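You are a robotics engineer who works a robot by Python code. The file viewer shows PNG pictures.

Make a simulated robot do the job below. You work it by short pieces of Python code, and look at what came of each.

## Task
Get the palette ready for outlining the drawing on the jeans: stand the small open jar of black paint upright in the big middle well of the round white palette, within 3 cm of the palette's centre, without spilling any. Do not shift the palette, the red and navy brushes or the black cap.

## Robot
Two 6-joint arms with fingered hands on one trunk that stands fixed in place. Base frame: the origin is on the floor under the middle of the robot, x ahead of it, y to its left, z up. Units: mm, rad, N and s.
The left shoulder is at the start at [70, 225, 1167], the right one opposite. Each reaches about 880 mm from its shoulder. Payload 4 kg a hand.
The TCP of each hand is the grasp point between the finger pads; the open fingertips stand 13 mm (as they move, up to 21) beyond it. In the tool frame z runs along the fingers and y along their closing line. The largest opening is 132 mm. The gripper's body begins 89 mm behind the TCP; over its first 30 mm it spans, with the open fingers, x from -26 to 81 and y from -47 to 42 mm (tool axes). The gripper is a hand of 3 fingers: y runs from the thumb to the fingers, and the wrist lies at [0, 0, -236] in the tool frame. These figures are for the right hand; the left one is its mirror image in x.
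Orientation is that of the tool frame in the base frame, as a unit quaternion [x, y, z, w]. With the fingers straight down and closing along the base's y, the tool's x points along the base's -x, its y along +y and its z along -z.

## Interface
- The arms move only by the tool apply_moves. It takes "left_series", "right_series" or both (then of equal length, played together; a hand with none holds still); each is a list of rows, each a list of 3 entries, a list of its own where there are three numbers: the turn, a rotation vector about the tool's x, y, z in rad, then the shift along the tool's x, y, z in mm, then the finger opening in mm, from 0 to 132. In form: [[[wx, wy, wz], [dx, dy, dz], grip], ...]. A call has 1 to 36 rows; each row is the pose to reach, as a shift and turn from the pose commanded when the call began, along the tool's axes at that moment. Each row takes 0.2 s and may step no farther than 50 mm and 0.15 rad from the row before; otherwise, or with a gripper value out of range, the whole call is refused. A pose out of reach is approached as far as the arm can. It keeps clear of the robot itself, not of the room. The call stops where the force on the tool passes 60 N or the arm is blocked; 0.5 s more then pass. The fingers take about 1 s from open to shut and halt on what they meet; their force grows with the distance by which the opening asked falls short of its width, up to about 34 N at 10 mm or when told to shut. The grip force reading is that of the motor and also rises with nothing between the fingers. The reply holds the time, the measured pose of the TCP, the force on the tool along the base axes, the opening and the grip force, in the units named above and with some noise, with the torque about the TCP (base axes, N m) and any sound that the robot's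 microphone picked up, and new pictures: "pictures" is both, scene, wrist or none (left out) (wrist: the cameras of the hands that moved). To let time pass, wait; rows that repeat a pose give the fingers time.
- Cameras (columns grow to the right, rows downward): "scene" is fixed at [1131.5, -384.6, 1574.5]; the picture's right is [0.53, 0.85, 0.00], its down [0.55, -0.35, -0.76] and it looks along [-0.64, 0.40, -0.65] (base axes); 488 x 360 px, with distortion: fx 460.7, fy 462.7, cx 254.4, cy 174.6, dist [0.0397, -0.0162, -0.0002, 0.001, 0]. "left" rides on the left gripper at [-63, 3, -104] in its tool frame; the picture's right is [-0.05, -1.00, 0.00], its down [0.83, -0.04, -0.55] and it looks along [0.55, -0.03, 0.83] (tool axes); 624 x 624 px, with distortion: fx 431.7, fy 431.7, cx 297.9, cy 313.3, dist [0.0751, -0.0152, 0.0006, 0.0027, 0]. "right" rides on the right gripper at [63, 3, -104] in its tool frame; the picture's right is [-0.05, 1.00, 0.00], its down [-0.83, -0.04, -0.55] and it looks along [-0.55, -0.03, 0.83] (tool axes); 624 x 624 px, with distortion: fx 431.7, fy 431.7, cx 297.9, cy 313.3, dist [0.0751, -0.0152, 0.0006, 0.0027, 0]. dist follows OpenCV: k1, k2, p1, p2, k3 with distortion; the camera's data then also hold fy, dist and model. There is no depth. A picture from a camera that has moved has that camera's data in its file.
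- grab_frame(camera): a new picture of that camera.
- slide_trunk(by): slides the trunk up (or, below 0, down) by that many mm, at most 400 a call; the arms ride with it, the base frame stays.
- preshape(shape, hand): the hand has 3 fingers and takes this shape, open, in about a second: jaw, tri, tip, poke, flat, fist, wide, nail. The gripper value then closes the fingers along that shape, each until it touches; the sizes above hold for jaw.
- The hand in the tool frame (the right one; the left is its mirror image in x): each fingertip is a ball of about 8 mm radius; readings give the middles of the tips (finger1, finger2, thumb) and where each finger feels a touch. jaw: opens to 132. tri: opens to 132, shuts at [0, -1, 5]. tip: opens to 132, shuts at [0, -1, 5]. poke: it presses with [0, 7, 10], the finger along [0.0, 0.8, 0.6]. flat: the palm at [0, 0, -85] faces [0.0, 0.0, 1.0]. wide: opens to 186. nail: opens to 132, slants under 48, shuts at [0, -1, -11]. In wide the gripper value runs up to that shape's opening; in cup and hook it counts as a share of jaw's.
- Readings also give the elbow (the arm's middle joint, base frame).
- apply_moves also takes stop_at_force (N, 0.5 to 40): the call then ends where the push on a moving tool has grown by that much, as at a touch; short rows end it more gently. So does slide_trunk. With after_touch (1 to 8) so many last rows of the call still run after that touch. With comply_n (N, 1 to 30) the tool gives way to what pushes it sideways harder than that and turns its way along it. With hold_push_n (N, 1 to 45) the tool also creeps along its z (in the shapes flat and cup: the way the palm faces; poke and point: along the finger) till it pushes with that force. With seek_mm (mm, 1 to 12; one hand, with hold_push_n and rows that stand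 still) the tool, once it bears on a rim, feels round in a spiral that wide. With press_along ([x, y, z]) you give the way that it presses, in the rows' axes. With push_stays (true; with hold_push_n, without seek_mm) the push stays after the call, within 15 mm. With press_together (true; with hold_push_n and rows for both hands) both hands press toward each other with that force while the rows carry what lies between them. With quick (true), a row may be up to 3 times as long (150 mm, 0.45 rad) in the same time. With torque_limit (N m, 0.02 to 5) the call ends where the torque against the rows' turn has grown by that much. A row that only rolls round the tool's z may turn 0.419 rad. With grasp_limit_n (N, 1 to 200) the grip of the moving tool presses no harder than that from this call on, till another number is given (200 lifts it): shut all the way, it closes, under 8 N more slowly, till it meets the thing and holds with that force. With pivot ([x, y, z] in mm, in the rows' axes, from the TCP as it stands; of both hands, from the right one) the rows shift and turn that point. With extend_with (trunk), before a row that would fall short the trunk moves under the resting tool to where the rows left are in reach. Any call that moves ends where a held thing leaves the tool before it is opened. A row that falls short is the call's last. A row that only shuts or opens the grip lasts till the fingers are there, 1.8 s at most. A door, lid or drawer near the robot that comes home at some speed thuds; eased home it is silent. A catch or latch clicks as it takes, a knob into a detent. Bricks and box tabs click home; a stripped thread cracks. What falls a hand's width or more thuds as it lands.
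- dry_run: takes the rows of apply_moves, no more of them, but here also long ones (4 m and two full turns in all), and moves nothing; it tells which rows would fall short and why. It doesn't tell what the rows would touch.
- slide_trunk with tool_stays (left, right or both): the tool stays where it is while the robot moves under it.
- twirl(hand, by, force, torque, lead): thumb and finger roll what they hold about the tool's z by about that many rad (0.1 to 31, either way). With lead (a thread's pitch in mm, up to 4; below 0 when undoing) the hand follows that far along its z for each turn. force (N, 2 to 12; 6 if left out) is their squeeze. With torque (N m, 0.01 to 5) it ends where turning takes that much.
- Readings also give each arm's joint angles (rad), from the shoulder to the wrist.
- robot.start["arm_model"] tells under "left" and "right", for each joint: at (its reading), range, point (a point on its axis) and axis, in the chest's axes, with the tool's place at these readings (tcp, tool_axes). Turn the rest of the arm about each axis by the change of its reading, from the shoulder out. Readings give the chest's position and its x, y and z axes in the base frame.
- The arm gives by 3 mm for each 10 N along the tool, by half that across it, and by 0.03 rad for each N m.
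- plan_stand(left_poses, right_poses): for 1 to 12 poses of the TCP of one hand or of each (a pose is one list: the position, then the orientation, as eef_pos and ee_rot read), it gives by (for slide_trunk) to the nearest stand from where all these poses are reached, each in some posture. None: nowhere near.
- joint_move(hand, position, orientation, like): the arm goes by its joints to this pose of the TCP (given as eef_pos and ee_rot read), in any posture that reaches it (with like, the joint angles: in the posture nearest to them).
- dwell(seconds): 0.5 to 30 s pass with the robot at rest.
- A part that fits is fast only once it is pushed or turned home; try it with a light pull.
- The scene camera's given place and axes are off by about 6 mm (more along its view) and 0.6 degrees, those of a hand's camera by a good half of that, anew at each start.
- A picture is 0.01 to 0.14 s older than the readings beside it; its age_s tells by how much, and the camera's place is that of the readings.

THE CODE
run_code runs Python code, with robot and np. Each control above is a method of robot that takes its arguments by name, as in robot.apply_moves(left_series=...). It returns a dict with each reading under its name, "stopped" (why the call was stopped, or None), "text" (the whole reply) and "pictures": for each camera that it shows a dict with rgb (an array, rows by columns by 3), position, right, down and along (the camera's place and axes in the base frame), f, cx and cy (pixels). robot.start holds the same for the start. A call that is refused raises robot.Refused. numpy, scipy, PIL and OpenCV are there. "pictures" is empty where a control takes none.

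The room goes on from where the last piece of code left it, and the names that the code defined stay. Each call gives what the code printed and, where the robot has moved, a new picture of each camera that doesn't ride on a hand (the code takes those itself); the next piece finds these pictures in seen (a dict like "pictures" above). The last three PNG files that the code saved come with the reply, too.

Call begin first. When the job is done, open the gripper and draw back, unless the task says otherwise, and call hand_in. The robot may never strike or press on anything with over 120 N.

Request:
begin()

```text
The code runs in /workdir/runs/start0.
clock: 0.0
left_eef_pos: [445.0, 443.2, 970.8]
left_ee_rot: [0.003, 1.0, 0.007, 0.008]
left_wrist_force: [0.8, -0.2, -0.2]
left_torque: [0.03, 0.0, 0.0]
left_width: 131.8
left_grip_force: 0.0
left_shape: jaw
left_fingertips: [[-12.6, 74.1, 4.9], [12.3, 73.5, 4.6], [-0.1, -75.3, 4.2]]
left_joint angles: [2.991, 1.138, 0.0, 1.934, 1.904, 1.25, -1.225]
left_elbow: [118.9, 518.0, 1297.9]
right_eef_pos: [625.8, -421.9, 938.2]
right_ee_rot: [-0.006, 1.0, 0.004, 0.002]
right_wrist_force: [0.5, -0.2, 0.6]
right_torque: [-0.01, 0.01, 0.0]
right_width: 131.8
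right_grip_force: 0.1
right_shape: jaw
right_fingertips: [[11.8, 74.0, 4.7], [-11.7, 74.0, 5.4], [-0.7, -75.2, 4.3]]
right_joint angles: [2.224, 0.428, 0.0, 1.155, -0.283, -1.023, -1.785]
right_elbow: [322.2, -357.8, 1322.7]
trunk travel left (down, up): [-700.0, 140.0]
chest position: [23.2, -0.7, 1166.1]
chest axes: [[0.9998, 0.0, -0.0191], [0.0, 1.0, 0.0], [0.0191, 0.0, 0.9998]]
at 0 s; pictures: scene
```

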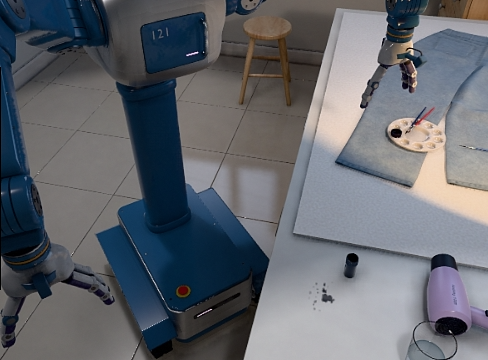

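```python
from PIL import Image
import cv2
print(robot.start.keys())
print(robot.start['arm_model'])
P={}
for c in ['scene','left','right']:
    r=robot.grab_frame(camera=c)
    p=r['pictures'][c]; P[c]=p
    print(c,{k:v for k,v in p.items() if k!='rgb'})
    im=Image.fromarray(p['rgb'])
    if c=='scene': im=im.resize((488*3,360*3),Image.LANCZOS)
    im.save(c+'.png')
```

```text
dict_keys(['stopped', 'text', 'clock', 'left_eef_pos', 'left_ee_rot', 'left_wrist_force', 'left_torque', 'left_width', 'left_grip_force', 'left_shape', 'left_fingertips', 'left_joint angles', 'left_elbow', 'right_eef_pos', 'right_ee_rot', 'right_wrist_force', 'right_torque', 'right_width', 'right_grip_force', 'right_shape', 'right_fingertips', 'right_joint angles', 'right_elbow', 'trunk travel left (down, up)', 'chest position', 'chest axes', 'pictures', 'arm_model'])
{'left': {'at': [2.99237, 1.13726, 0.0, 1.93452, 1.90346, 1.24913, -1.22592], 'range': [[-1.15192, 2.96706], [-0.40143, 2.56563], [0.0, 0.0], [0.03491, 2.51327], [-2.86234, 2.86234], [-2.00713, 2.00713], [-3.00197, 3.00197]], 'point': [[47.7, 155.0, 1.4], [47.7, 225.0, 1.4], [52.9, 312.8, 41.7], [95.0, 517.7, 131.8], [199.3, 510.3, 114.8], [395.1, 440.7, 56.6], [398.2, 441.3, 1.7]], 'axis': [[0.0, -1.0, 0.0], [-0.9915, 0.0, 0.1298], [0.0, 0.0, 0.0], [-0.1178, 0.4201, -0.8998], [-0.9073, 0.3228, 0.2695], [0.3431, 0.9388, 0.0306], [-0.0562, -0.012, 0.9983]], 'slides': [False, False, False, False, False, False, False], 'tcp': [408.4, 443.5, -179.4], 'tool_axes': [[-0.9984, 0.0066, -0.0561], [0.0059, 0.9999, 0.0123], [0.0562, 0.012, -0.9983]]}, 'right': {'at': [2.22407, 0.42813, 0.0, 1.15523, -0.28274, -1.02311, -1.78512], 'range': [[-1.15192, 2.96706], [-0.40143, 2.56563], [0.0, 0.0], [0.03491, 2.51327], [-2.86234, 2.86234], [-2.00713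, 2.00713], [-3.00197, 3.00197]], 'point': [[47.7, -155.0, 1.3], [47.7, -225.0, 1.3], [116.5, -265.2, 56.2], [295.9, -358.9, 160.7], [395.0, -387.3, 136.2], [580.0, -423.5, 31.1], [582.3, -423.1, -23.8]], 'axis': [[0.0, -1.0, 0.0], [0.6229, 0.0, -0.7823], [0.0, 0.0, 0.0], [0.3248, 0.9098, 0.2586], [0.8572, -0.1676, -0.4869], [-0.2004, -0.9796, -0.0156], [0.0413, 0.0075, -0.9991]], 'slides': [False, False, False, False, False, False, False], 'tcp': [589.8, -421.8, -205.0], 'tool_axes': [[-0.9991, -0.0121, -0.0414], [-0.0124, 0.9999, 0.007], [0.0413, 0.0075, -0.9991]]}}
scene {'position': array([1131.5, -384.6, 1574.5]), 'right': array([0.5292, 0.8485, 0.    ]), 'down': array([ 0.5545, -0.3458, -0.7569]), 'along': array([-0.6423,  0.4006, -0.6535]), 'f': 460.7, 'cx': 254.4, 'cy': 174.6, 'fy': 462.7, 'dist': array([ 0.0397, -0.0162, -0.0002,  0.001 ,  0.    ]), 'model': 'radial', 'age_s': 0.093}
left {'position': array([ 506.4,  446.7, 1075.2]), 'right': array([ 0.0466, -0.9989, -0.0102]), 'down': array([-0.84  , -0.0447,  0.5407]), 'along': array([-0.5406, -0.0167, -0.8412]), 'f': 431.7, 'cx': 297.9, 'cy': 313.3, 'fy': 431.7, 'dist': array([ 0.0751, -0.0152,  0.0006,  0.0027,  0.    ]), 'model': 'radial', 'age_s': 0.025}
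right {'position': array([ 562.4, -420. , 1041.6]), 'right': array([0.0416, 0.9991, 0.0076]), 'down': array([ 0.8299, -0.0388,  0.5566]), 'along': array([ 0.5564, -0.0168, -0.8308]), 'f': 431.7, 'cx': 297.9, 'cy': 313.3, 'fy': 431.7, 'dist': array([ 0.0751, -0.0152,  0.0006,  0.0027,  0.    ]), 'model': 'radial', 'age_s': 0.042}
at 0 s; pictures: scene.png, left.png, right.png
```

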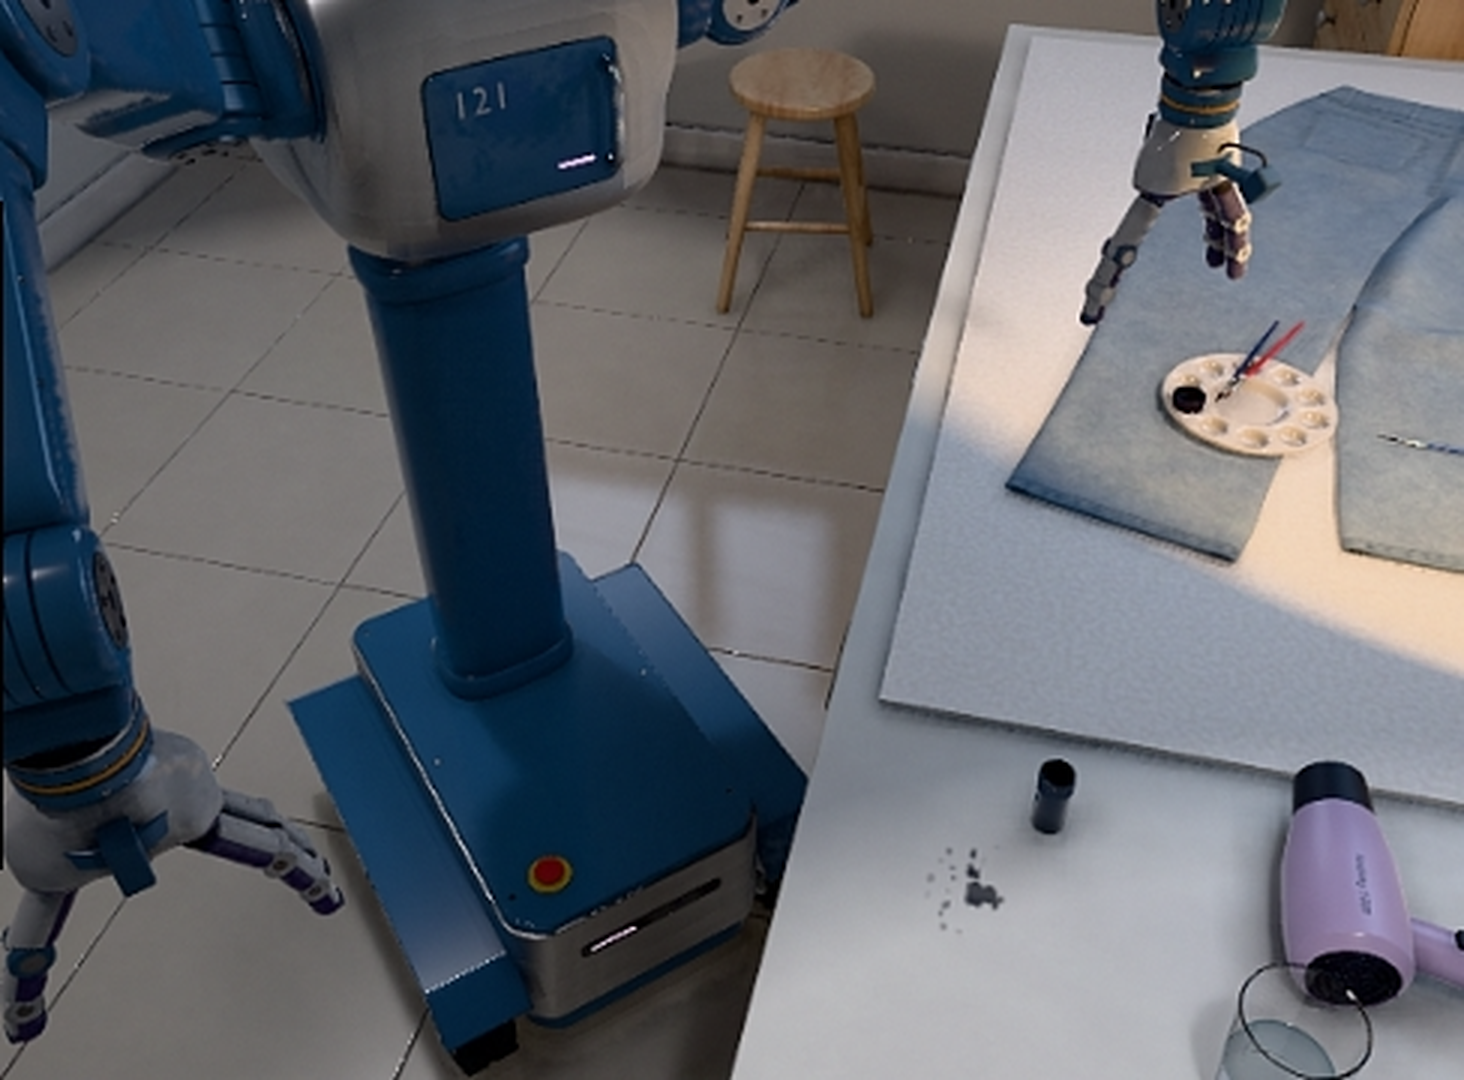

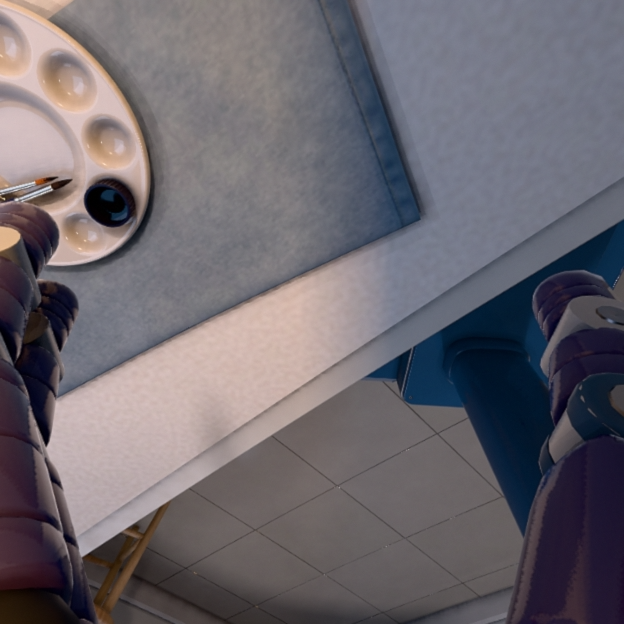

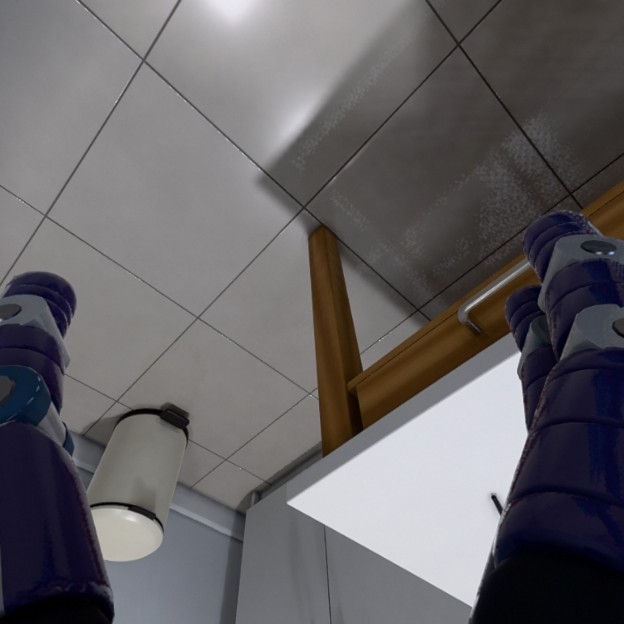

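```python
from scipy.spatial.transform import Rotation as R
np.set_printoptions(precision=1,suppress=True,linewidth=150)
def K(p): return np.array([[p['f'],0,p['cx']],[0,p['fy'],p['cy']],[0,0,1.]])
def ray(p,u,v):
    n=cv2.undistortPoints(np.array([[[u,v]]],float),K(p),np.array(p['dist'],float))[0,0]
    d=n[0]*p['right']+n[1]*p['down']+p['along']
    return np.array(p['position'],float),d/np.linalg.norm(d)
def onz(p,u,v,z):
    o,d=ray(p,u,v); return o+d*(z-o[2])/d[2]
def proj(p,X):
    X=np.atleast_2d(np.array(X,float))-p['position']
    c=np.stack([X@p['right'],X@p['down'],X@p['along']],1)
    return cv2.projectPoints(c,np.zeros(3),np.zeros(3),K(p),np.array(p['dist'],float))[0][:,0]
def tri(obs):
    A=np.zeros((3,3));b=np.zeros(3);rs=[]
    for p,u,v in obs:
        o,d=ray(p,u,v);M=np.eye(3)-np.outer(d,d);A+=M;b+=M@o;rs.append((o,M))
    X=np.linalg.solve(A,b)
    return X,[round(float(np.linalg.norm(M@(X-o))),1) for o,M in rs]
def crop(p,x0,y0,x1,y1,s,name,gam=1.0):
    a=p['rgb'][y0:y1,x0:x1]
    if gam!=1: a=(255*(a/255.)**gam).astype(np.uint8)
    Image.fromarray(a).resize(((x1-x0)*s,(y1-y0)*s),Image.BICUBIC).save(name)
S=P['scene'];L=P['left']
print('cap',tri([(S,1189/3-.33,398/3-.33),(L,110,203)]))
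print('jeans corner',tri([(S,1007/3-.33,488/3-.33),(L,421,218)]))
for z in (740,760,780,800):
    print(z,'jar base',onz(S,1048/3,826/3,z),'pal',onz(S,1250/3,405/3,z), 'edge',onz(S,733/3,1079/3,z),onz(S,1008/3,27/3,z))
crop(S,370,90,470,170,10,'a.png'); crop(S,300,230,400,320,10,'b.png',0.7)
```

```text
cap (array([390.3, 584.4, 756.3]), [2.0, 2.0])
jeans corner (array([389.5, 348.1, 743.5]), [1.6, 1.6])
740 jar base [709.6 125.4 740. ] pal [417.3 645.4 740. ] edge [ 752.7 -170.9  740. ] [-489.2 1076.2  740. ]
760 jar base [719.7 113.2 760. ] pal [434.4 620.7 760. ] edge [ 761.7 -176.   760. ] [-450.4 1041.2  760. ]
780 jar base [729.8 100.9 780. ] pal [451.5 596.  780. ] edge [ 770.8 -181.1  780. ] [-411.5 1006.2  780. ]
800 jar base [739.9  88.7 800. ] pal [468.6 571.3 800. ] edge [ 779.9 -186.2  800. ] [-372.7  971.2  800. ]
at 0 s; pictures: a.png, b.png
```

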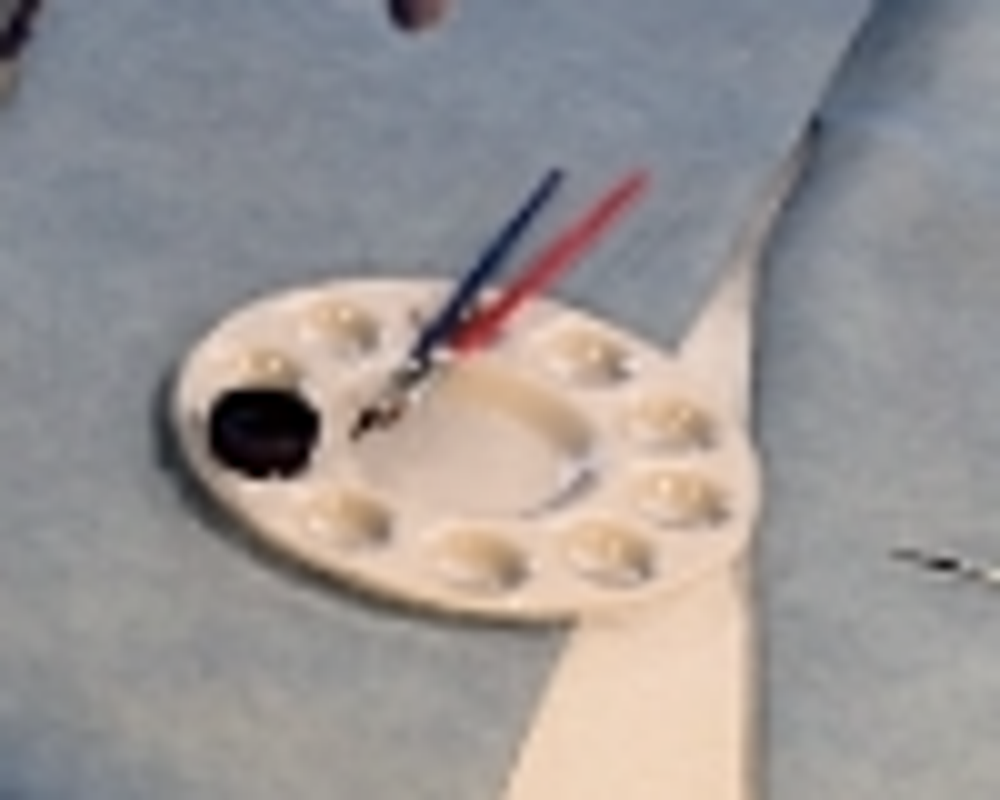

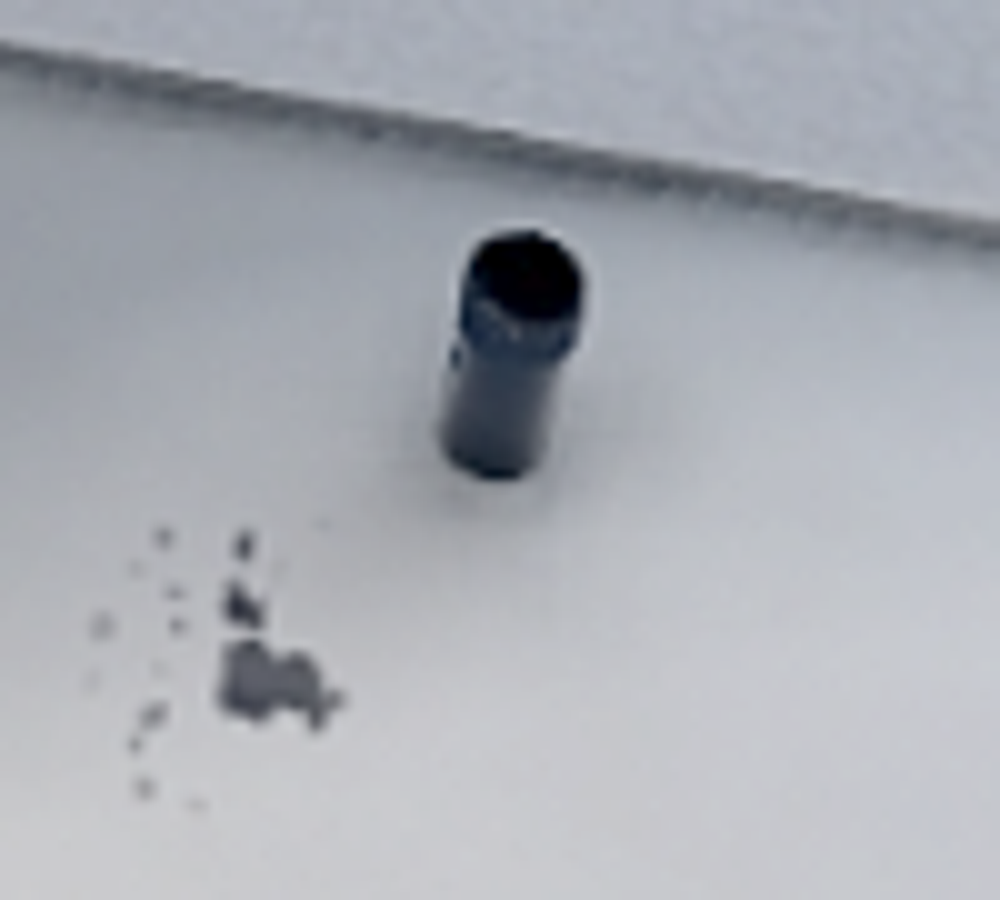

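```python
last=robot.start
def upd(r):
    global last
    last=r; return r
def pose(h='left'):
    return np.array(last[h+'_eef_pos'],float),R.from_quat(last[h+'_ee_rot'])
def Rdown(yaw=0,):
    return R.from_euler('z',yaw,degrees=True)*R.from_quat([0,1,0,0])
def mkrows(p1,R1,grip,step=30,astep=0.1,h='left',smooth=False,n=None,hold=0):
    p0,R0=pose(h)
    d=R0.inv().apply(np.array(p1,float)-p0); w=(R0.inv()*R1).as_rotvec()
    if n is None:
        n=max(1,int(np.ceil(max(np.linalg.norm(d)/step,np.linalg.norm(w)/astep)*(1.57 if smooth else 1))))
    ts=np.arange(1,n+1)/n
    if smooth: ts=(1-np.cos(np.pi*ts))/2
    ts=list(ts)+[1.]*hold
    return [[(w*t).tolist(),(d*t).tolist(),float(grip)] for t in ts]
def show(r,h='left'):
    print('t',r['clock'],'stopped',r['stopped'],'pos',r[h+'_eef_pos'],'rot',r[h+'_ee_rot'],'F',r[h+'_wrist_force'],'w',r[h+'_width'],'gf',r[h+'_grip_force'],'q',r[h+'_joint angles'],'elb',r[h+'_elbow'])
def go(p1,R1,grip,step=30,astep=0.1,h='left',smooth=False,n=None,hold=0,**kw):
    rows=mkrows(p1,R1,grip,step,astep,h,smooth,n,hold)
    r=upd(robot.apply_moves(**{h+'_series':rows},**kw)); show(r,h); return r
def dry(p1,R1,grip=132,h='left'):
    print(robot.dry_run(**{h+'_series':mkrows(p1,R1,grip,45,0.14,h)})['text'])
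def snap(name,c='left',gam=1.0,s=1):
    p=robot.grab_frame(camera=c)['pictures'][c]; P[name]=p
    H,W=p['rgb'].shape[:2]
    crop(p,0,0,W,H,s,name+'.png',gam); return p
dry([500,635,960],Rdown(0))
r=go([500,635,960],Rdown(0),132)
snap('pal1',s=2)
```

```text
every row is in reach
left fingertips at the last pose, as now bent (base frame): [[511.0, 709.0, 956.0], [487.0, 709.0, 956.0], [499.0, 560.0, 957.0]]
t 2.5 stopped None pos [500.0, 634.9, 959.7] rot [0.0, 1.0, -0.004, 0.004] F [0.2, -0.4, 0.5] w 131.8 gf 0.0 q [2.477, 0.972, 0.0, 1.077, 2.398, 1.211, -2.004] elb [204.7, 489.8, 1293.4]
at 3 s; pictures: scene, pal1.png
```

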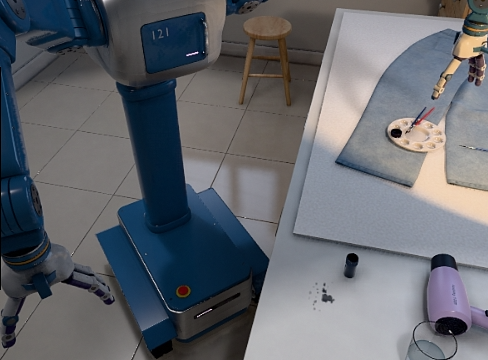

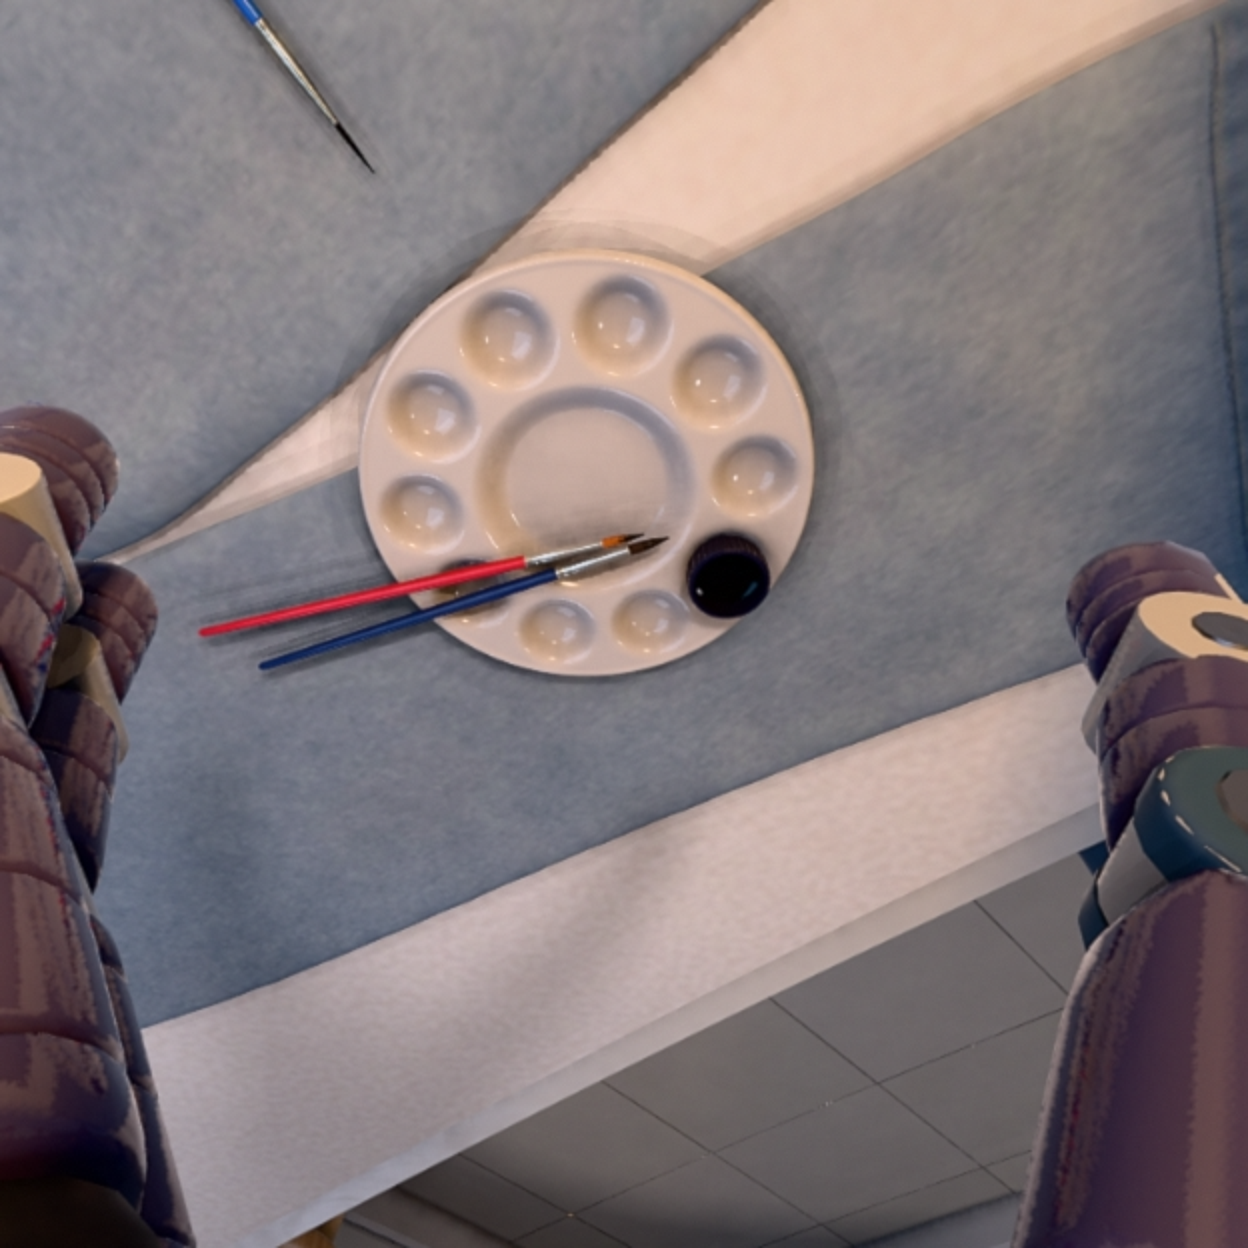

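```python
r=go([470,635,870],Rdown(0),132,hold=2)
snap('pal2',s=2)
r=go([420,620,870],Rdown(0),132,hold=2)
snap('pal3',s=2)
```

```text
t 3.9 stopped None pos [469.2, 636.1, 870.9] rot [0.0, 1.0, 0.0, -0.002] F [-0.5, -0.3, 0.1] w 131.8 gf 0.1 q [2.403, 1.084, 0.0, 1.201, 2.29, 1.03, -1.951] elb [192.6, 511.8, 1257.5]
t 5.3 stopped None pos [422.7, 621.2, 867.0] rot [0.0, 1.0, 0.001, -0.014] F [0.9, -0.2, -0.1] w 131.8 gf 0.2 q [2.857, 1.466, 0.0, 1.426, 1.716, 1.314, -1.721] elb [108.7, 545.8, 1191.0]
at 5 s; pictures: scene, pal2.png, pal3.png
```

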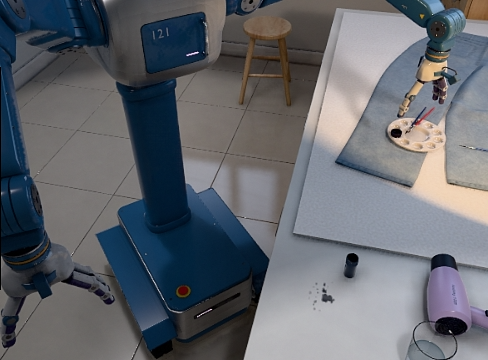

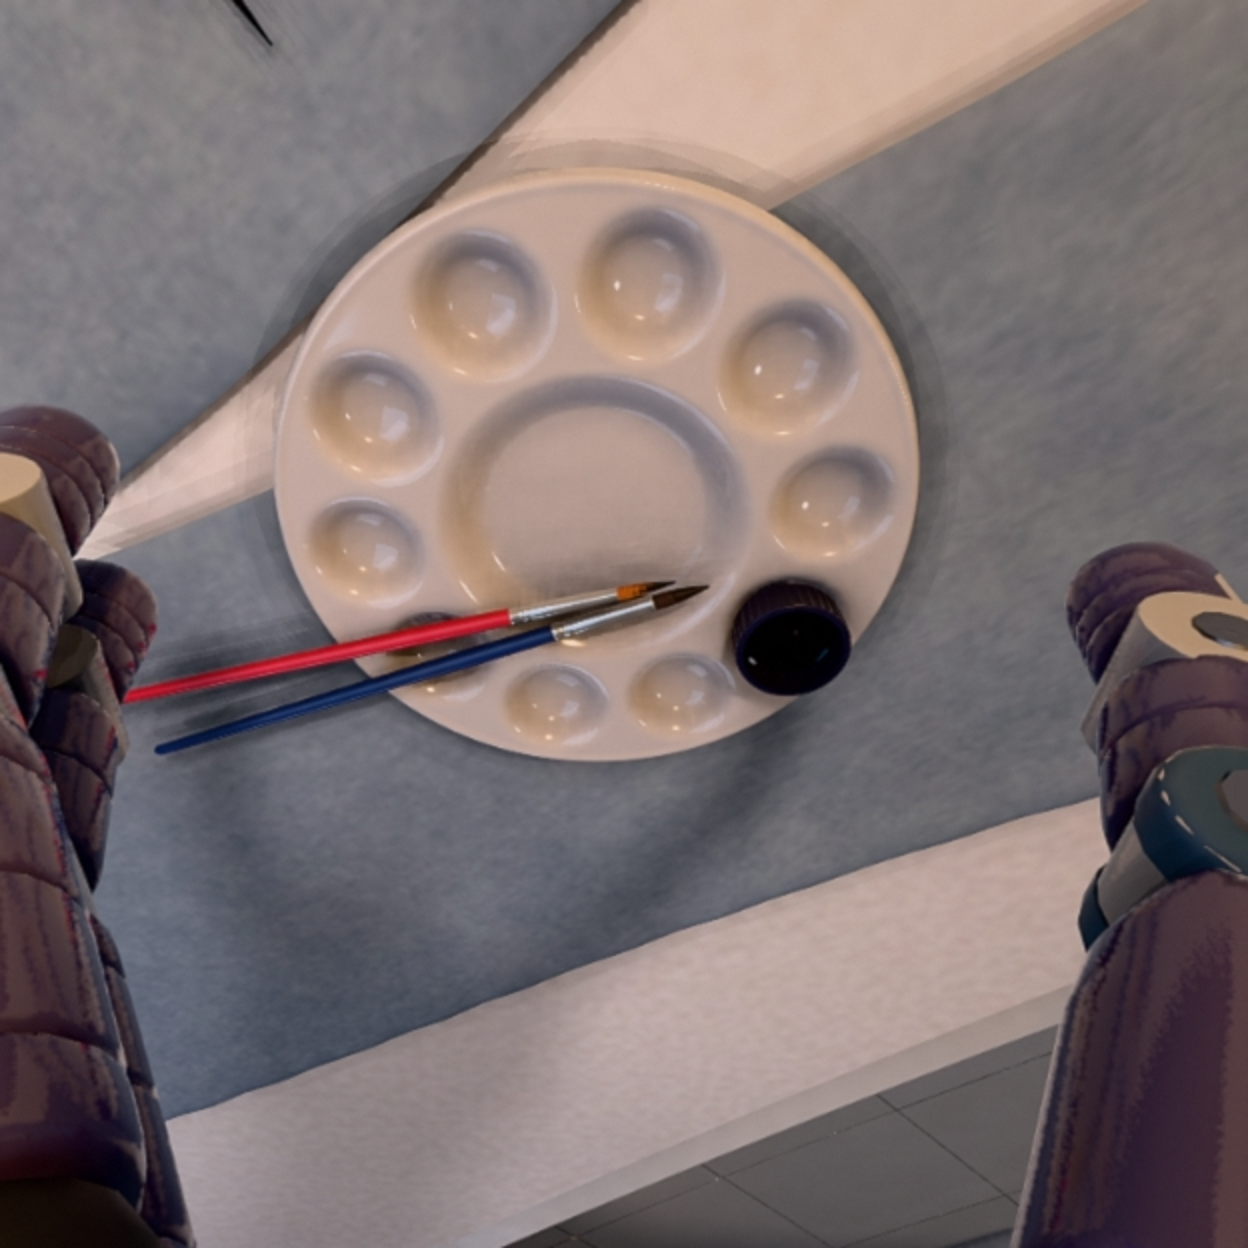

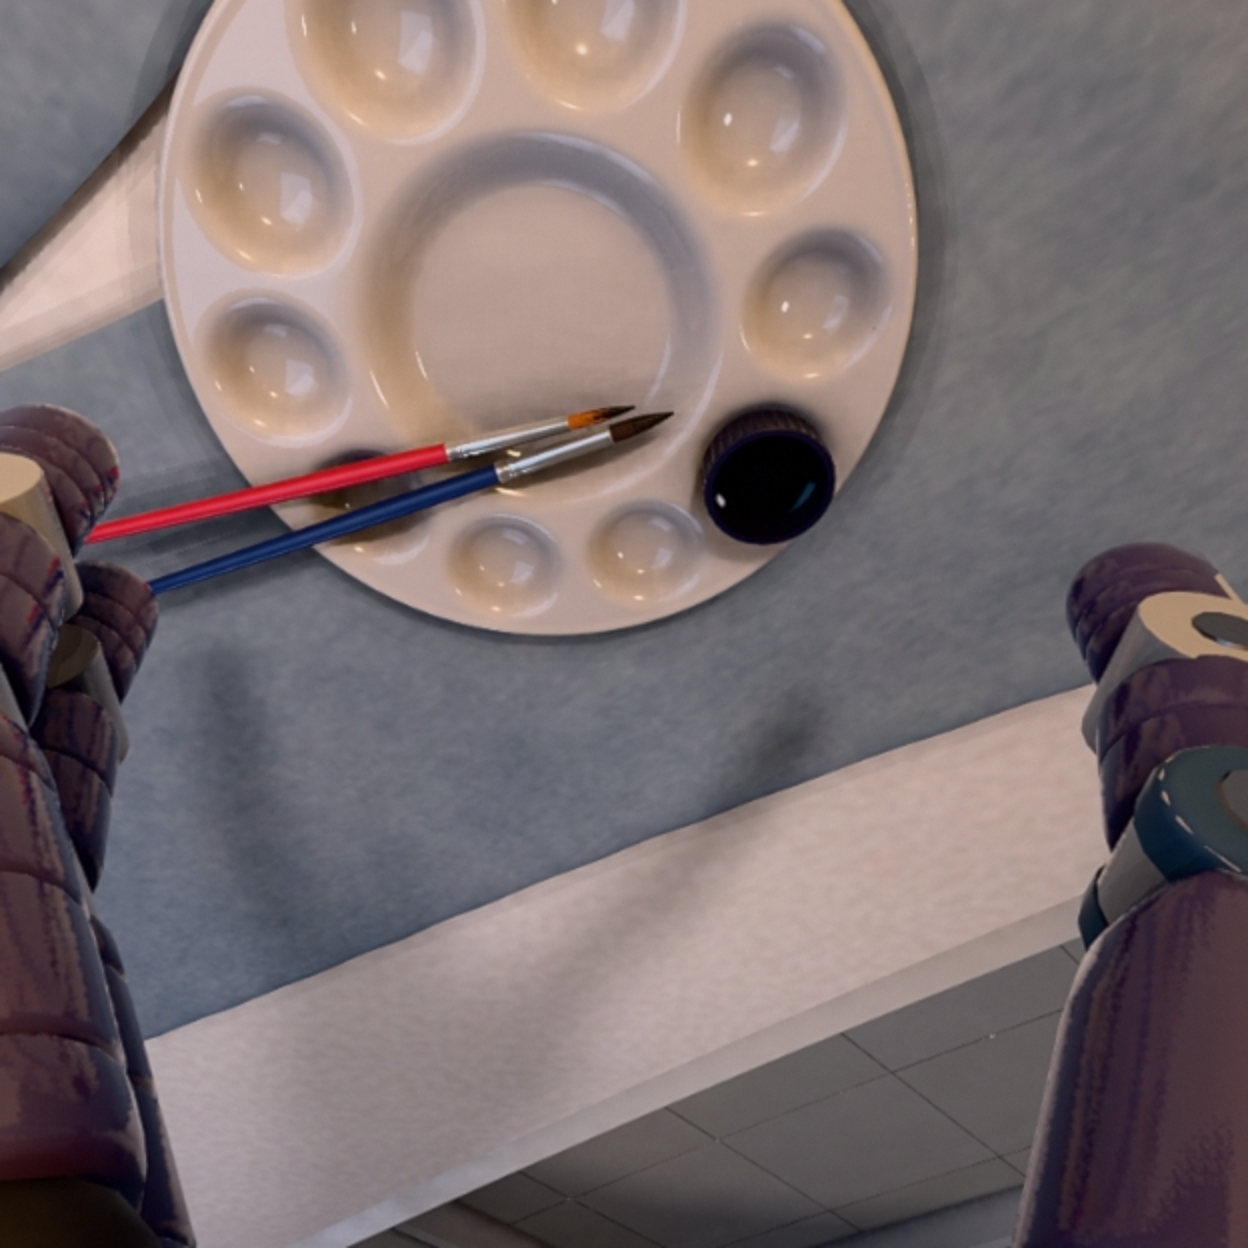

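```python
def h2(n,u,v,s=2): return (P[n],(u+.5)/s-.5,(v+.5)/s-.5)
print('navy tip',tri([h2('pal1',668,538),h2('pal2',709,587),h2('pal3',675,412),(L,72,180)]))
print('red tip',tri([h2('pal1',645,535),h2('pal2',677,582),h2('pal3',636,407),(L,58,177)]))
print('red ferr',tri([h2('pal1',525,563),h2('pal2',510,618),h2('pal3',446,455)]))
print('navy ferr',tri([h2('pal1',556,575),h2('pal2',553,634),h2('pal3',497,474)]))
print('navy end',tri([h2('pal1',260,666),h2('pal2',156,750)]))
print('cap top',tri([h2('pal1',729,585),h2('pal2',793,649),h2('pal3',769,487),(L,109,204)]))
from scipy.optimize import least_squares
def fitcirc(obs,x0):
    def f(x):
        return np.array([np.linalg.norm(onz(p,u,v,x[2])[:2]-x[:2])-x[3] for p,u,v in obs])
    s=least_squares(f,x0); return s.x,np.abs(s.fun).max()
rim=[h2('pal1',*q) for q in [(360,470),(590,250),(814,460),(590,676),(704,276),(440,622)]]+[h2('pal2',*q) for q in [(275,470),(600,168),(919,460),(600,761),(772,209),(400,700)]]+[h2('pal3',*q) for q in [(160,220),(916,240),(550,635),(320,552)]]+[(L,151,175),(L,60,266)]
print('rim',fitcirc(rim,[430,630,755,85]))
well=[h2('pal1',*q) for q in [(477,485),(586,386),(695,485)]]+[h2('pal2',*q) for q in [(442,510),(596,374),(750,510),(620,652)]]+[h2('pal3',*q) for q in [(357,310),(540,130),(722,320),(560,503)]]
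print('well top',fitcirc(well,[430,630,755,40]))
fl=[h2('pal1',*q) for q in [(507,480),(586,409),(668,480)]]+[h2('pal2',*q) for q in [(486,505),(596,407),(708,505)]]+[h2('pal3',*q) for q in [(412,315),(540,184),(671,320)]]
print('well floor',fitcirc(fl,[430,630,755,30]))
```

```text
navy tip (array([411.1, 602.4, 770.1]), [0.0, 0.6, 0.4, 0.6])
red tip (array([412.2, 611.5, 770.2]), [0.2, 0.5, 0.4, 0.9])
red ferr (array([397. , 657.3, 769.6]), [0.4, 0.1, 0.3])
navy ferr (array([392.6, 645. , 770.1]), [0.2, 0.2, 0.1])
navy end (array([342.4, 766.6, 769.6]), [0.3, 0.3])
cap top (array([396.7, 578.1, 777.3]), [0.9, 0.7, 0.7, 2.1])
rim (array([424.8, 634.2, 764.5,  84.8]), np.float64(1.465740994949087))
well top (array([424.8, 634.6, 766.1,  41.4]), np.float64(0.6249432169278037))
well floor (array([425.3, 634.4, 759.3,  30.6]), np.float64(0.643899514834974))
at 5 s; pictures: none, as the robot has not moved
```

```python
print('dryer nozzle',onz(S,443,262,780),'dryer back',onz(S,450,325,790),'glass top',onz(S,435,340,860))
r=go([470,600,970],Rdown(0),132)
dry([740,130,970],Rdown(0))
r=go([740,130,970],Rdown(0),132,hold=2)
snap('jar1',s=2)
```

```text
dryer nozzle [808.3 294.9 780. ] dryer back [920.1 180.  790. ] glass top [944.7  86.3 860. ]
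t 7.2 stopped None pos [464.5, 598.3, 973.8] rot [0.0, 1.0, 0.0, 0.013] F [-0.2, 0.5, -0.6] w 131.8 gf 0.1 q [2.882, 1.203, 0.0, 1.424, 1.976, 1.323, -1.712] elb [127.4, 526.0, 1268.9]
left hand would fall short: row 7, 8, 9, 10, 11, 12, 13 (row 7: joint 4 at its end (1 is at the shoulder); short by 23.0 mm and 0.0 rad; no clear posture reaches the last pose from here; it does with the tool turned by [0.0, -0.524, 0.0] rad about the base axes; with extend_with the robot looks for a place from which the rows are in reach)
left fingertips at the last pose, as now bent (base frame): [[752.0, 204.0, 966.0], [728.0, 204.0, 966.0], [740.0, 55.0, 966.0]]
t 9.8 stopped None pos [598.4, 368.2, 971.7] rot [0.001, 1.0, 0.001, 0.009] F [0.6, 0.3, -0.2] w 131.8 gf 0.0 q [2.416, 0.363, 0.0, 1.426, 2.817, 0.946, -1.635] elb [290.5, 338.2, 1370.4]
at 10 s; pictures: scene, jar1.png
```

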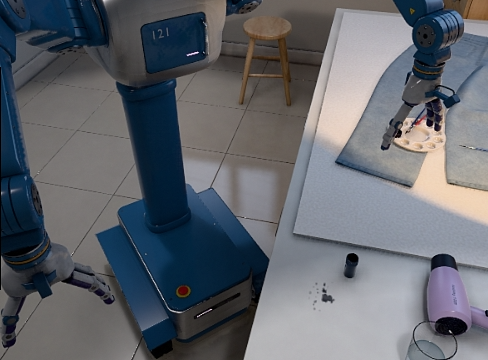

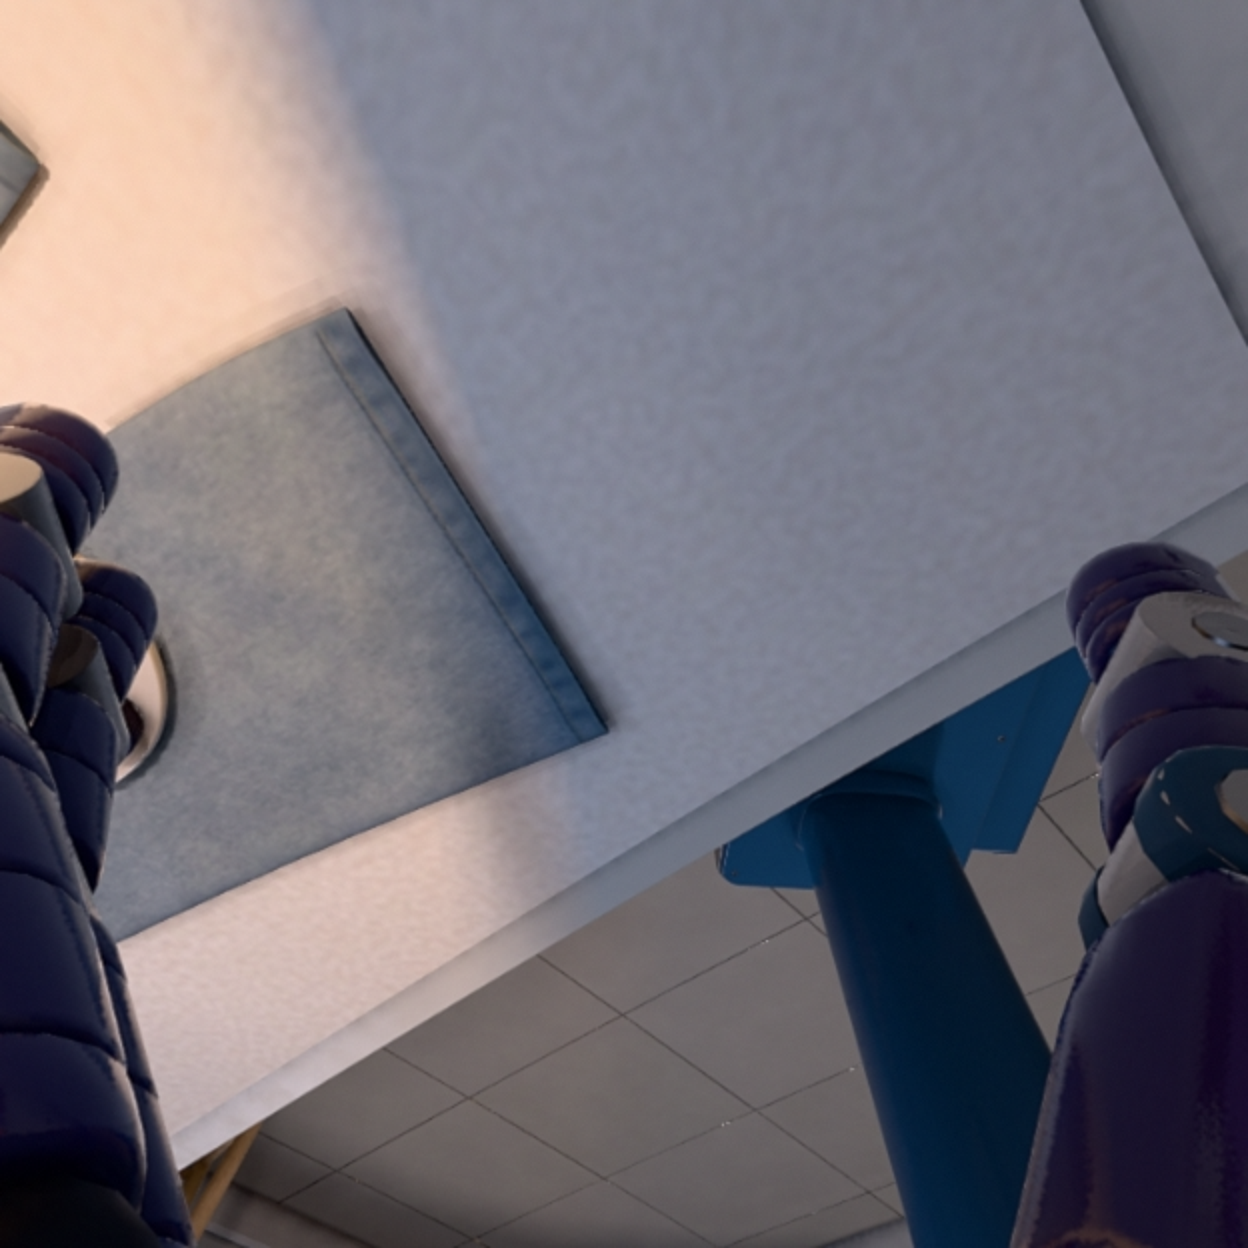

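```python
print(last['text'])
M=robot.start['arm_model']['left']
at=np.array(M['at']);pts=np.array(M['point']);axs=np.array(M['axis']);rng=np.array(M['range'])
TA=np.array(M['tool_axes']).T
def fk(q,cp=None,ca=None,all=False):
    cp=np.array(last['chest position'] if cp is None else cp,float);ca=np.array(last['chest axes'] if ca is None else ca).T
    Rm=np.eye(3);t=np.zeros(3);js=[]
    for i in range(7):
        js.append(cp+ca@(Rm@pts[i]+t))
        if i==2: continue
        Ri=R.from_rotvec(axs[i]/np.linalg.norm(axs[i])*(q[i]-at[i])).as_matrix()
        t=t+Rm@(pts[i]-Ri@pts[i]);Rm=Rm@Ri
    p=cp+ca@(Rm@np.array(M['tcp'])+t);Ro=R.from_matrix(ca@Rm@TA)
    return (p,Ro,js) if all else (p,Ro)
p,Ro=fk(last['left_joint angles']);print(p,Ro.as_quat().round(3).tolist(),last['left_eef_pos'],last['left_ee_rot'])
p,Ro=fk(robot.start['left_joint angles'],robot.start['chest position'],robot.start['chest axes']);print(p,Ro.as_quat().round(3).tolist())
```

```text
clock: 9.8
left_eef_pos: [598.4, 368.2, 971.7]
left_ee_rot: [0.001, 1.0, 0.001, 0.009]
left_wrist_force: [0.6, 0.3, -0.2]
left_torque: [0.02, -0.02, 0.0]
left_width: 131.8
left_grip_force: 0.0
left_shape: jaw
left_fingertips: [[-12.6, 74.1, 4.9], [12.3, 73.5, 4.6], [-0.1, -75.3, 4.2]]
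left_joint angles: [2.416, 0.363, 0.0, 1.426, 2.817, 0.946, -1.635]
left_elbow: [290.5, 338.2, 1370.4]
left hand out of reach, approached as far as the arm can: row 10 (row 10: joint 4 at its end (1 is at the shoulder); short by 17.0 mm and 0.0 rad)
right_eef_pos: [626.0, -422.1, 937.8]
right_ee_rot: [-0.009, 1.0, 0.005, 0.002]
right_wrist_force: [-0.7, -0.5, -0.6]
right_torque: [0.03, 0.02, 0.0]
right_width: 131.8
right_grip_force: 0.1
right_shape: jaw
right_fingertips: [[11.8, 74.0, 4.7], [-11.7, 74.0, 5.4], [-0.7, -75.2, 4.3]]
right_joint angles: [2.224, 0.429, 0.0, 1.154, -0.279, -1.025, -1.792]
right_elbow: [317.9, -362.2, 1321.3]
left joints allow a turn about the tool's z of: [1.222, -4.538]
trunk travel left (down, up): [-700.0, 140.0]
chest position: [23.3, -0.4, 1166.1]
chest axes: [[0.9998, 0.0002, -0.019], [-0.0002, 1.0, -0.0002], [0.019, 0.0003, 0.9998]]
[580.4 366.4 983.2] [0.001, 1.0, 0.001, 0.018] [598.4, 368.2, 971.7] [0.001, 1.0, 0.001, 0.009]
[427.7 442.8 978.3] [0.002, 1.0, 0.006, 0.017]
at 10 s; pictures: none, as the robot has not moved
```

```python
fk0=fk
Rc=R.from_rotvec([0,0.0195,0])
def fk(q,dz=0):
    cp=np.array(last['chest position'])+[0,0,dz]
    p,Ro,js=fk0(q,cp,None,True)
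    return Rc.apply(p),Rc*Ro,[Rc.apply(j) for j in js]
p,Ro,js=fk(last['left_joint angles']);print(p,Ro.as_quat().round(3).tolist())
idx=[0,1,3,4,5,6]
def ik(p,Rt,q0,dz=0):
    def f(x):
        q=np.zeros(7);q[idx]=x
        a,b,_=fk(q,dz)
        return np.r_[a-p,300*(b*Rt.inv()).as_rotvec()]
    x0=np.clip(np.array(q0)[idx],rng[idx,0]+1e-3,rng[idx,1]-1e-3)
    s=least_squares(f,x0,bounds=(rng[idx,0],rng[idx,1]),max_nfev=60)
    q=np.zeros(7);q[idx]=s.x
    return q,np.linalg.norm(s.fun),np.min(np.r_[s.x-rng[idx,0],rng[idx,1]-s.x])
def Rt(yaw,tilt,roll=0):
    # fingers lean outward by tilt toward heading yaw; roll about the tool z
    return R.from_euler('z',yaw,degrees=True)*R.from_euler('y',-tilt,degrees=True)*R.from_quat([0,1,0,0])*R.from_euler('z',roll,degrees=True)
print(Rt(0,20).as_matrix().round(2).tolist())
qA=last['left_joint angles']; qB=[2.224,0.428,0,1.155,0.283,-1.023,1.785]; qC=[2.224,0.428,0,1.155,-0.283,-1.023,1.5]
for dz in (0,-100):
  for tilt in (0,10,20,30):
    for name,pp,yaw in (('jar',[715,120,795],-10),('pal',[431,636,805],45)):
        out=[]
        for q0 in (qA,qB):
            q,e,m=ik(np.array(pp,float),Rt(yaw,tilt),q0,dz); out.append((q.round(2).tolist(),round(e,1),round(m,2)))
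        print(dz,tilt,name,*[ '%s e%.1f m%.2f'%o for o in out])
```

```text
[599.5 366.4 971.7] [0.001, 1.0, 0.001, 0.008]
[[-0.94, 0.0, 0.34], [0.0, 1.0, 0.0], [-0.34, 0.0, -0.94]]
0 0 jar [1.37, -0.25, 0.0, 0.03, 2.86, 1.31, -1.43] e65.6 m0.00 [1.47, -0.16, 0.0, 0.19, -0.02, -1.27, 1.56] e1.1 m0.15
0 0 pal [2.39, 1.23, 0.0, 1.3, 2.13, 0.92, -1.11] e0.0 m0.58 [2.39, 1.23, 0.0, 1.3, -1.01, -0.92, 2.03] e0.0 m0.58
0 10 jar [1.81, -0.26, 0.0, 0.97, 2.86, 0.59, -1.25] e62.9 m0.00 [1.8, -0.18, 0.0, 0.88, 0.05, -0.73, 1.54] e0.0 m0.22
0 10 pal [2.78, 1.57, 0.0, 1.47, 1.49, 1.07, -0.84] e7.8 m0.19 [2.78, 1.57, 0.0, 1.47, -1.65, -1.07, 2.3] e7.8 m0.19
0 20 jar [1.91, -0.26, 0.0, 1.23, 2.86, 0.26, -1.21] e41.0 m0.00 [1.91, -0.19, 0.0, 1.16, 0.14, -0.38, 1.46] e0.0 m0.21
0 20 pal [2.73, 1.57, 0.0, 1.56, 1.28, 0.96, -0.64] e29.6 m0.24 [2.73, 1.57, 0.0, 1.56, -1.87, -0.96, 2.5] e29.6 m0.24
0 30 jar [1.95, -0.2, 0.0, 1.35, 0.78, -0.08, 0.84] e0.0 m0.20 [1.95, -0.2, 0.0, 1.35, 0.78, -0.08, 0.84] e0.0 m0.20
0 30 pal [2.65, 1.57, 0.0, 1.67, 0.95, 0.88, -0.33] e45.0 m0.32 [2.65, 1.57, 0.0, 1.67, -2.19, -0.88, 2.81] e45.0 m0.19
-100 0 jar [1.52, -0.26, 0.0, 0.03, 2.86, 1.49, -1.46] e79.3 m0.00 [1.81, -0.17, 0.0, 0.54, 0.04, -1.25, 1.55] e0.0 m0.23
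-100 0 pal [2.92, 1.43, 0.0, 1.37, 1.76, 1.36, -0.99] e0.0 m0.05 [2.91, 1.43, 0.0, 1.37, -1.38, -1.36, 2.15] e0.0 m0.05
-100 10 jar [1.99, -0.29, 0.0, 1.02, 2.86, 0.72, -1.25] e88.4 m0.00 [2.02, -0.19, 0.0, 0.99, 0.1, -0.84, 1.51] e0.0 m0.21
-100 10 pal [2.97, 1.47, 0.0, 1.45, 1.58, 1.31, -0.88] e25.9 m0.00 [2.97, 1.48, 0.0, 1.45, -1.56, -1.31, 2.26] e25.9 m0.00
-100 20 jar [2.13, -0.29, 0.0, 1.35, 2.86, 0.32, -1.18] e67.5 m0.00 [2.13, -0.2, 0.0, 1.26, 0.2, -0.51, 1.43] e0.0 m0.20
-100 20 pal [2.97, 1.5, 0.0, 1.55, 1.4, 1.23, -0.73] e50.7 m0.00 [2.97, 1.5, 0.0, 1.55, -1.74, -1.23, 2.41] e50.7 m0.00
-100 30 jar [2.19, -0.22, 0.0, 1.45, 0.52, -0.21, 1.13] e0.0 m0.18 [2.19, -0.22, 0.0, 1.45, 0.52, -0.21, 1.13] e0.0 m0.18
-100 30 pal [2.97, 1.54, 0.0, 1.67, 1.14, 1.21, -0.53] e71.4 m0.00 [2.97, 1.54, 0.0, 1.67, -2.01, -1.21, 2.61] e71.3 m0.00
at 10 s; pictures: none, as the robot has not moved
```

```python
r=go([580,400,980],Rdown(0),132)
r=go([580,400,980],Rdown(100),132,astep=0.14)
r=go([580,400,980],Rdown(170),132,astep=0.14,hold=1)
snap('far1')
r=go([580,400,980],Rdown(225),132,astep=0.14,hold=1)
snap('far2')
r=go([580,400,980],Rdown(125),132,astep=0.14,hold=1)
snap('far3')
```

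```text
t 10.7 stopped None pos [578.7, 398.4, 981.1] rot [-0.001, 1.0, 0.003, 0.003] F [0.6, -1.2, -0.1] w 131.8 gf 0.1 q [2.471, 0.459, 0.0, 1.456, 2.714, 0.981, -1.625] elb [270.9, 368.5, 1376.7]
t 13.8 stopped None pos [583.3, 400.2, 980.3] rot [0.766, -0.643, -0.001, 0.001] F [-0.5, -0.8, -0.4] w 131.8 gf 0.1 q [2.454, 0.456, 0.0, 1.428, 2.733, 0.998, 0.099] elb [279.3, 366.7, 1374.6]
t 16.1 stopped None pos [578.5, 399.9, 978.5] rot [0.996, -0.087, 0.001, 0.001] F [0.1, -0.2, -0.4] w 131.8 gf 0.0 q [2.468, 0.464, 0.0, 1.452, 2.719, 0.984, 1.33] elb [270.9, 371.0, 1376.0]
t 18.2 stopped None pos [580.2, 399.2, 979.9] rot [0.924, 0.382, -0.003, -0.003] F [-0.4, -0.6, 0.9] w 131.8 gf 0.1 q [2.461, 0.454, 0.0, 1.436, 2.724, 0.998, 2.286] elb [277.1, 370.2, 1373.0]
t 21.2 stopped None pos [581.4, 397.9, 982.0] rot [0.886, -0.463, 0.003, 0.001] F [0.8, 0.5, -0.1] w 131.8 gf 0.1 q [2.466, 0.461, 0.0, 1.442, 2.726, 0.991, 0.536] elb [275.4, 371.3, 1375.6]
at 21 s; pictures: scene, far1.png, far2.png, far3.png
```

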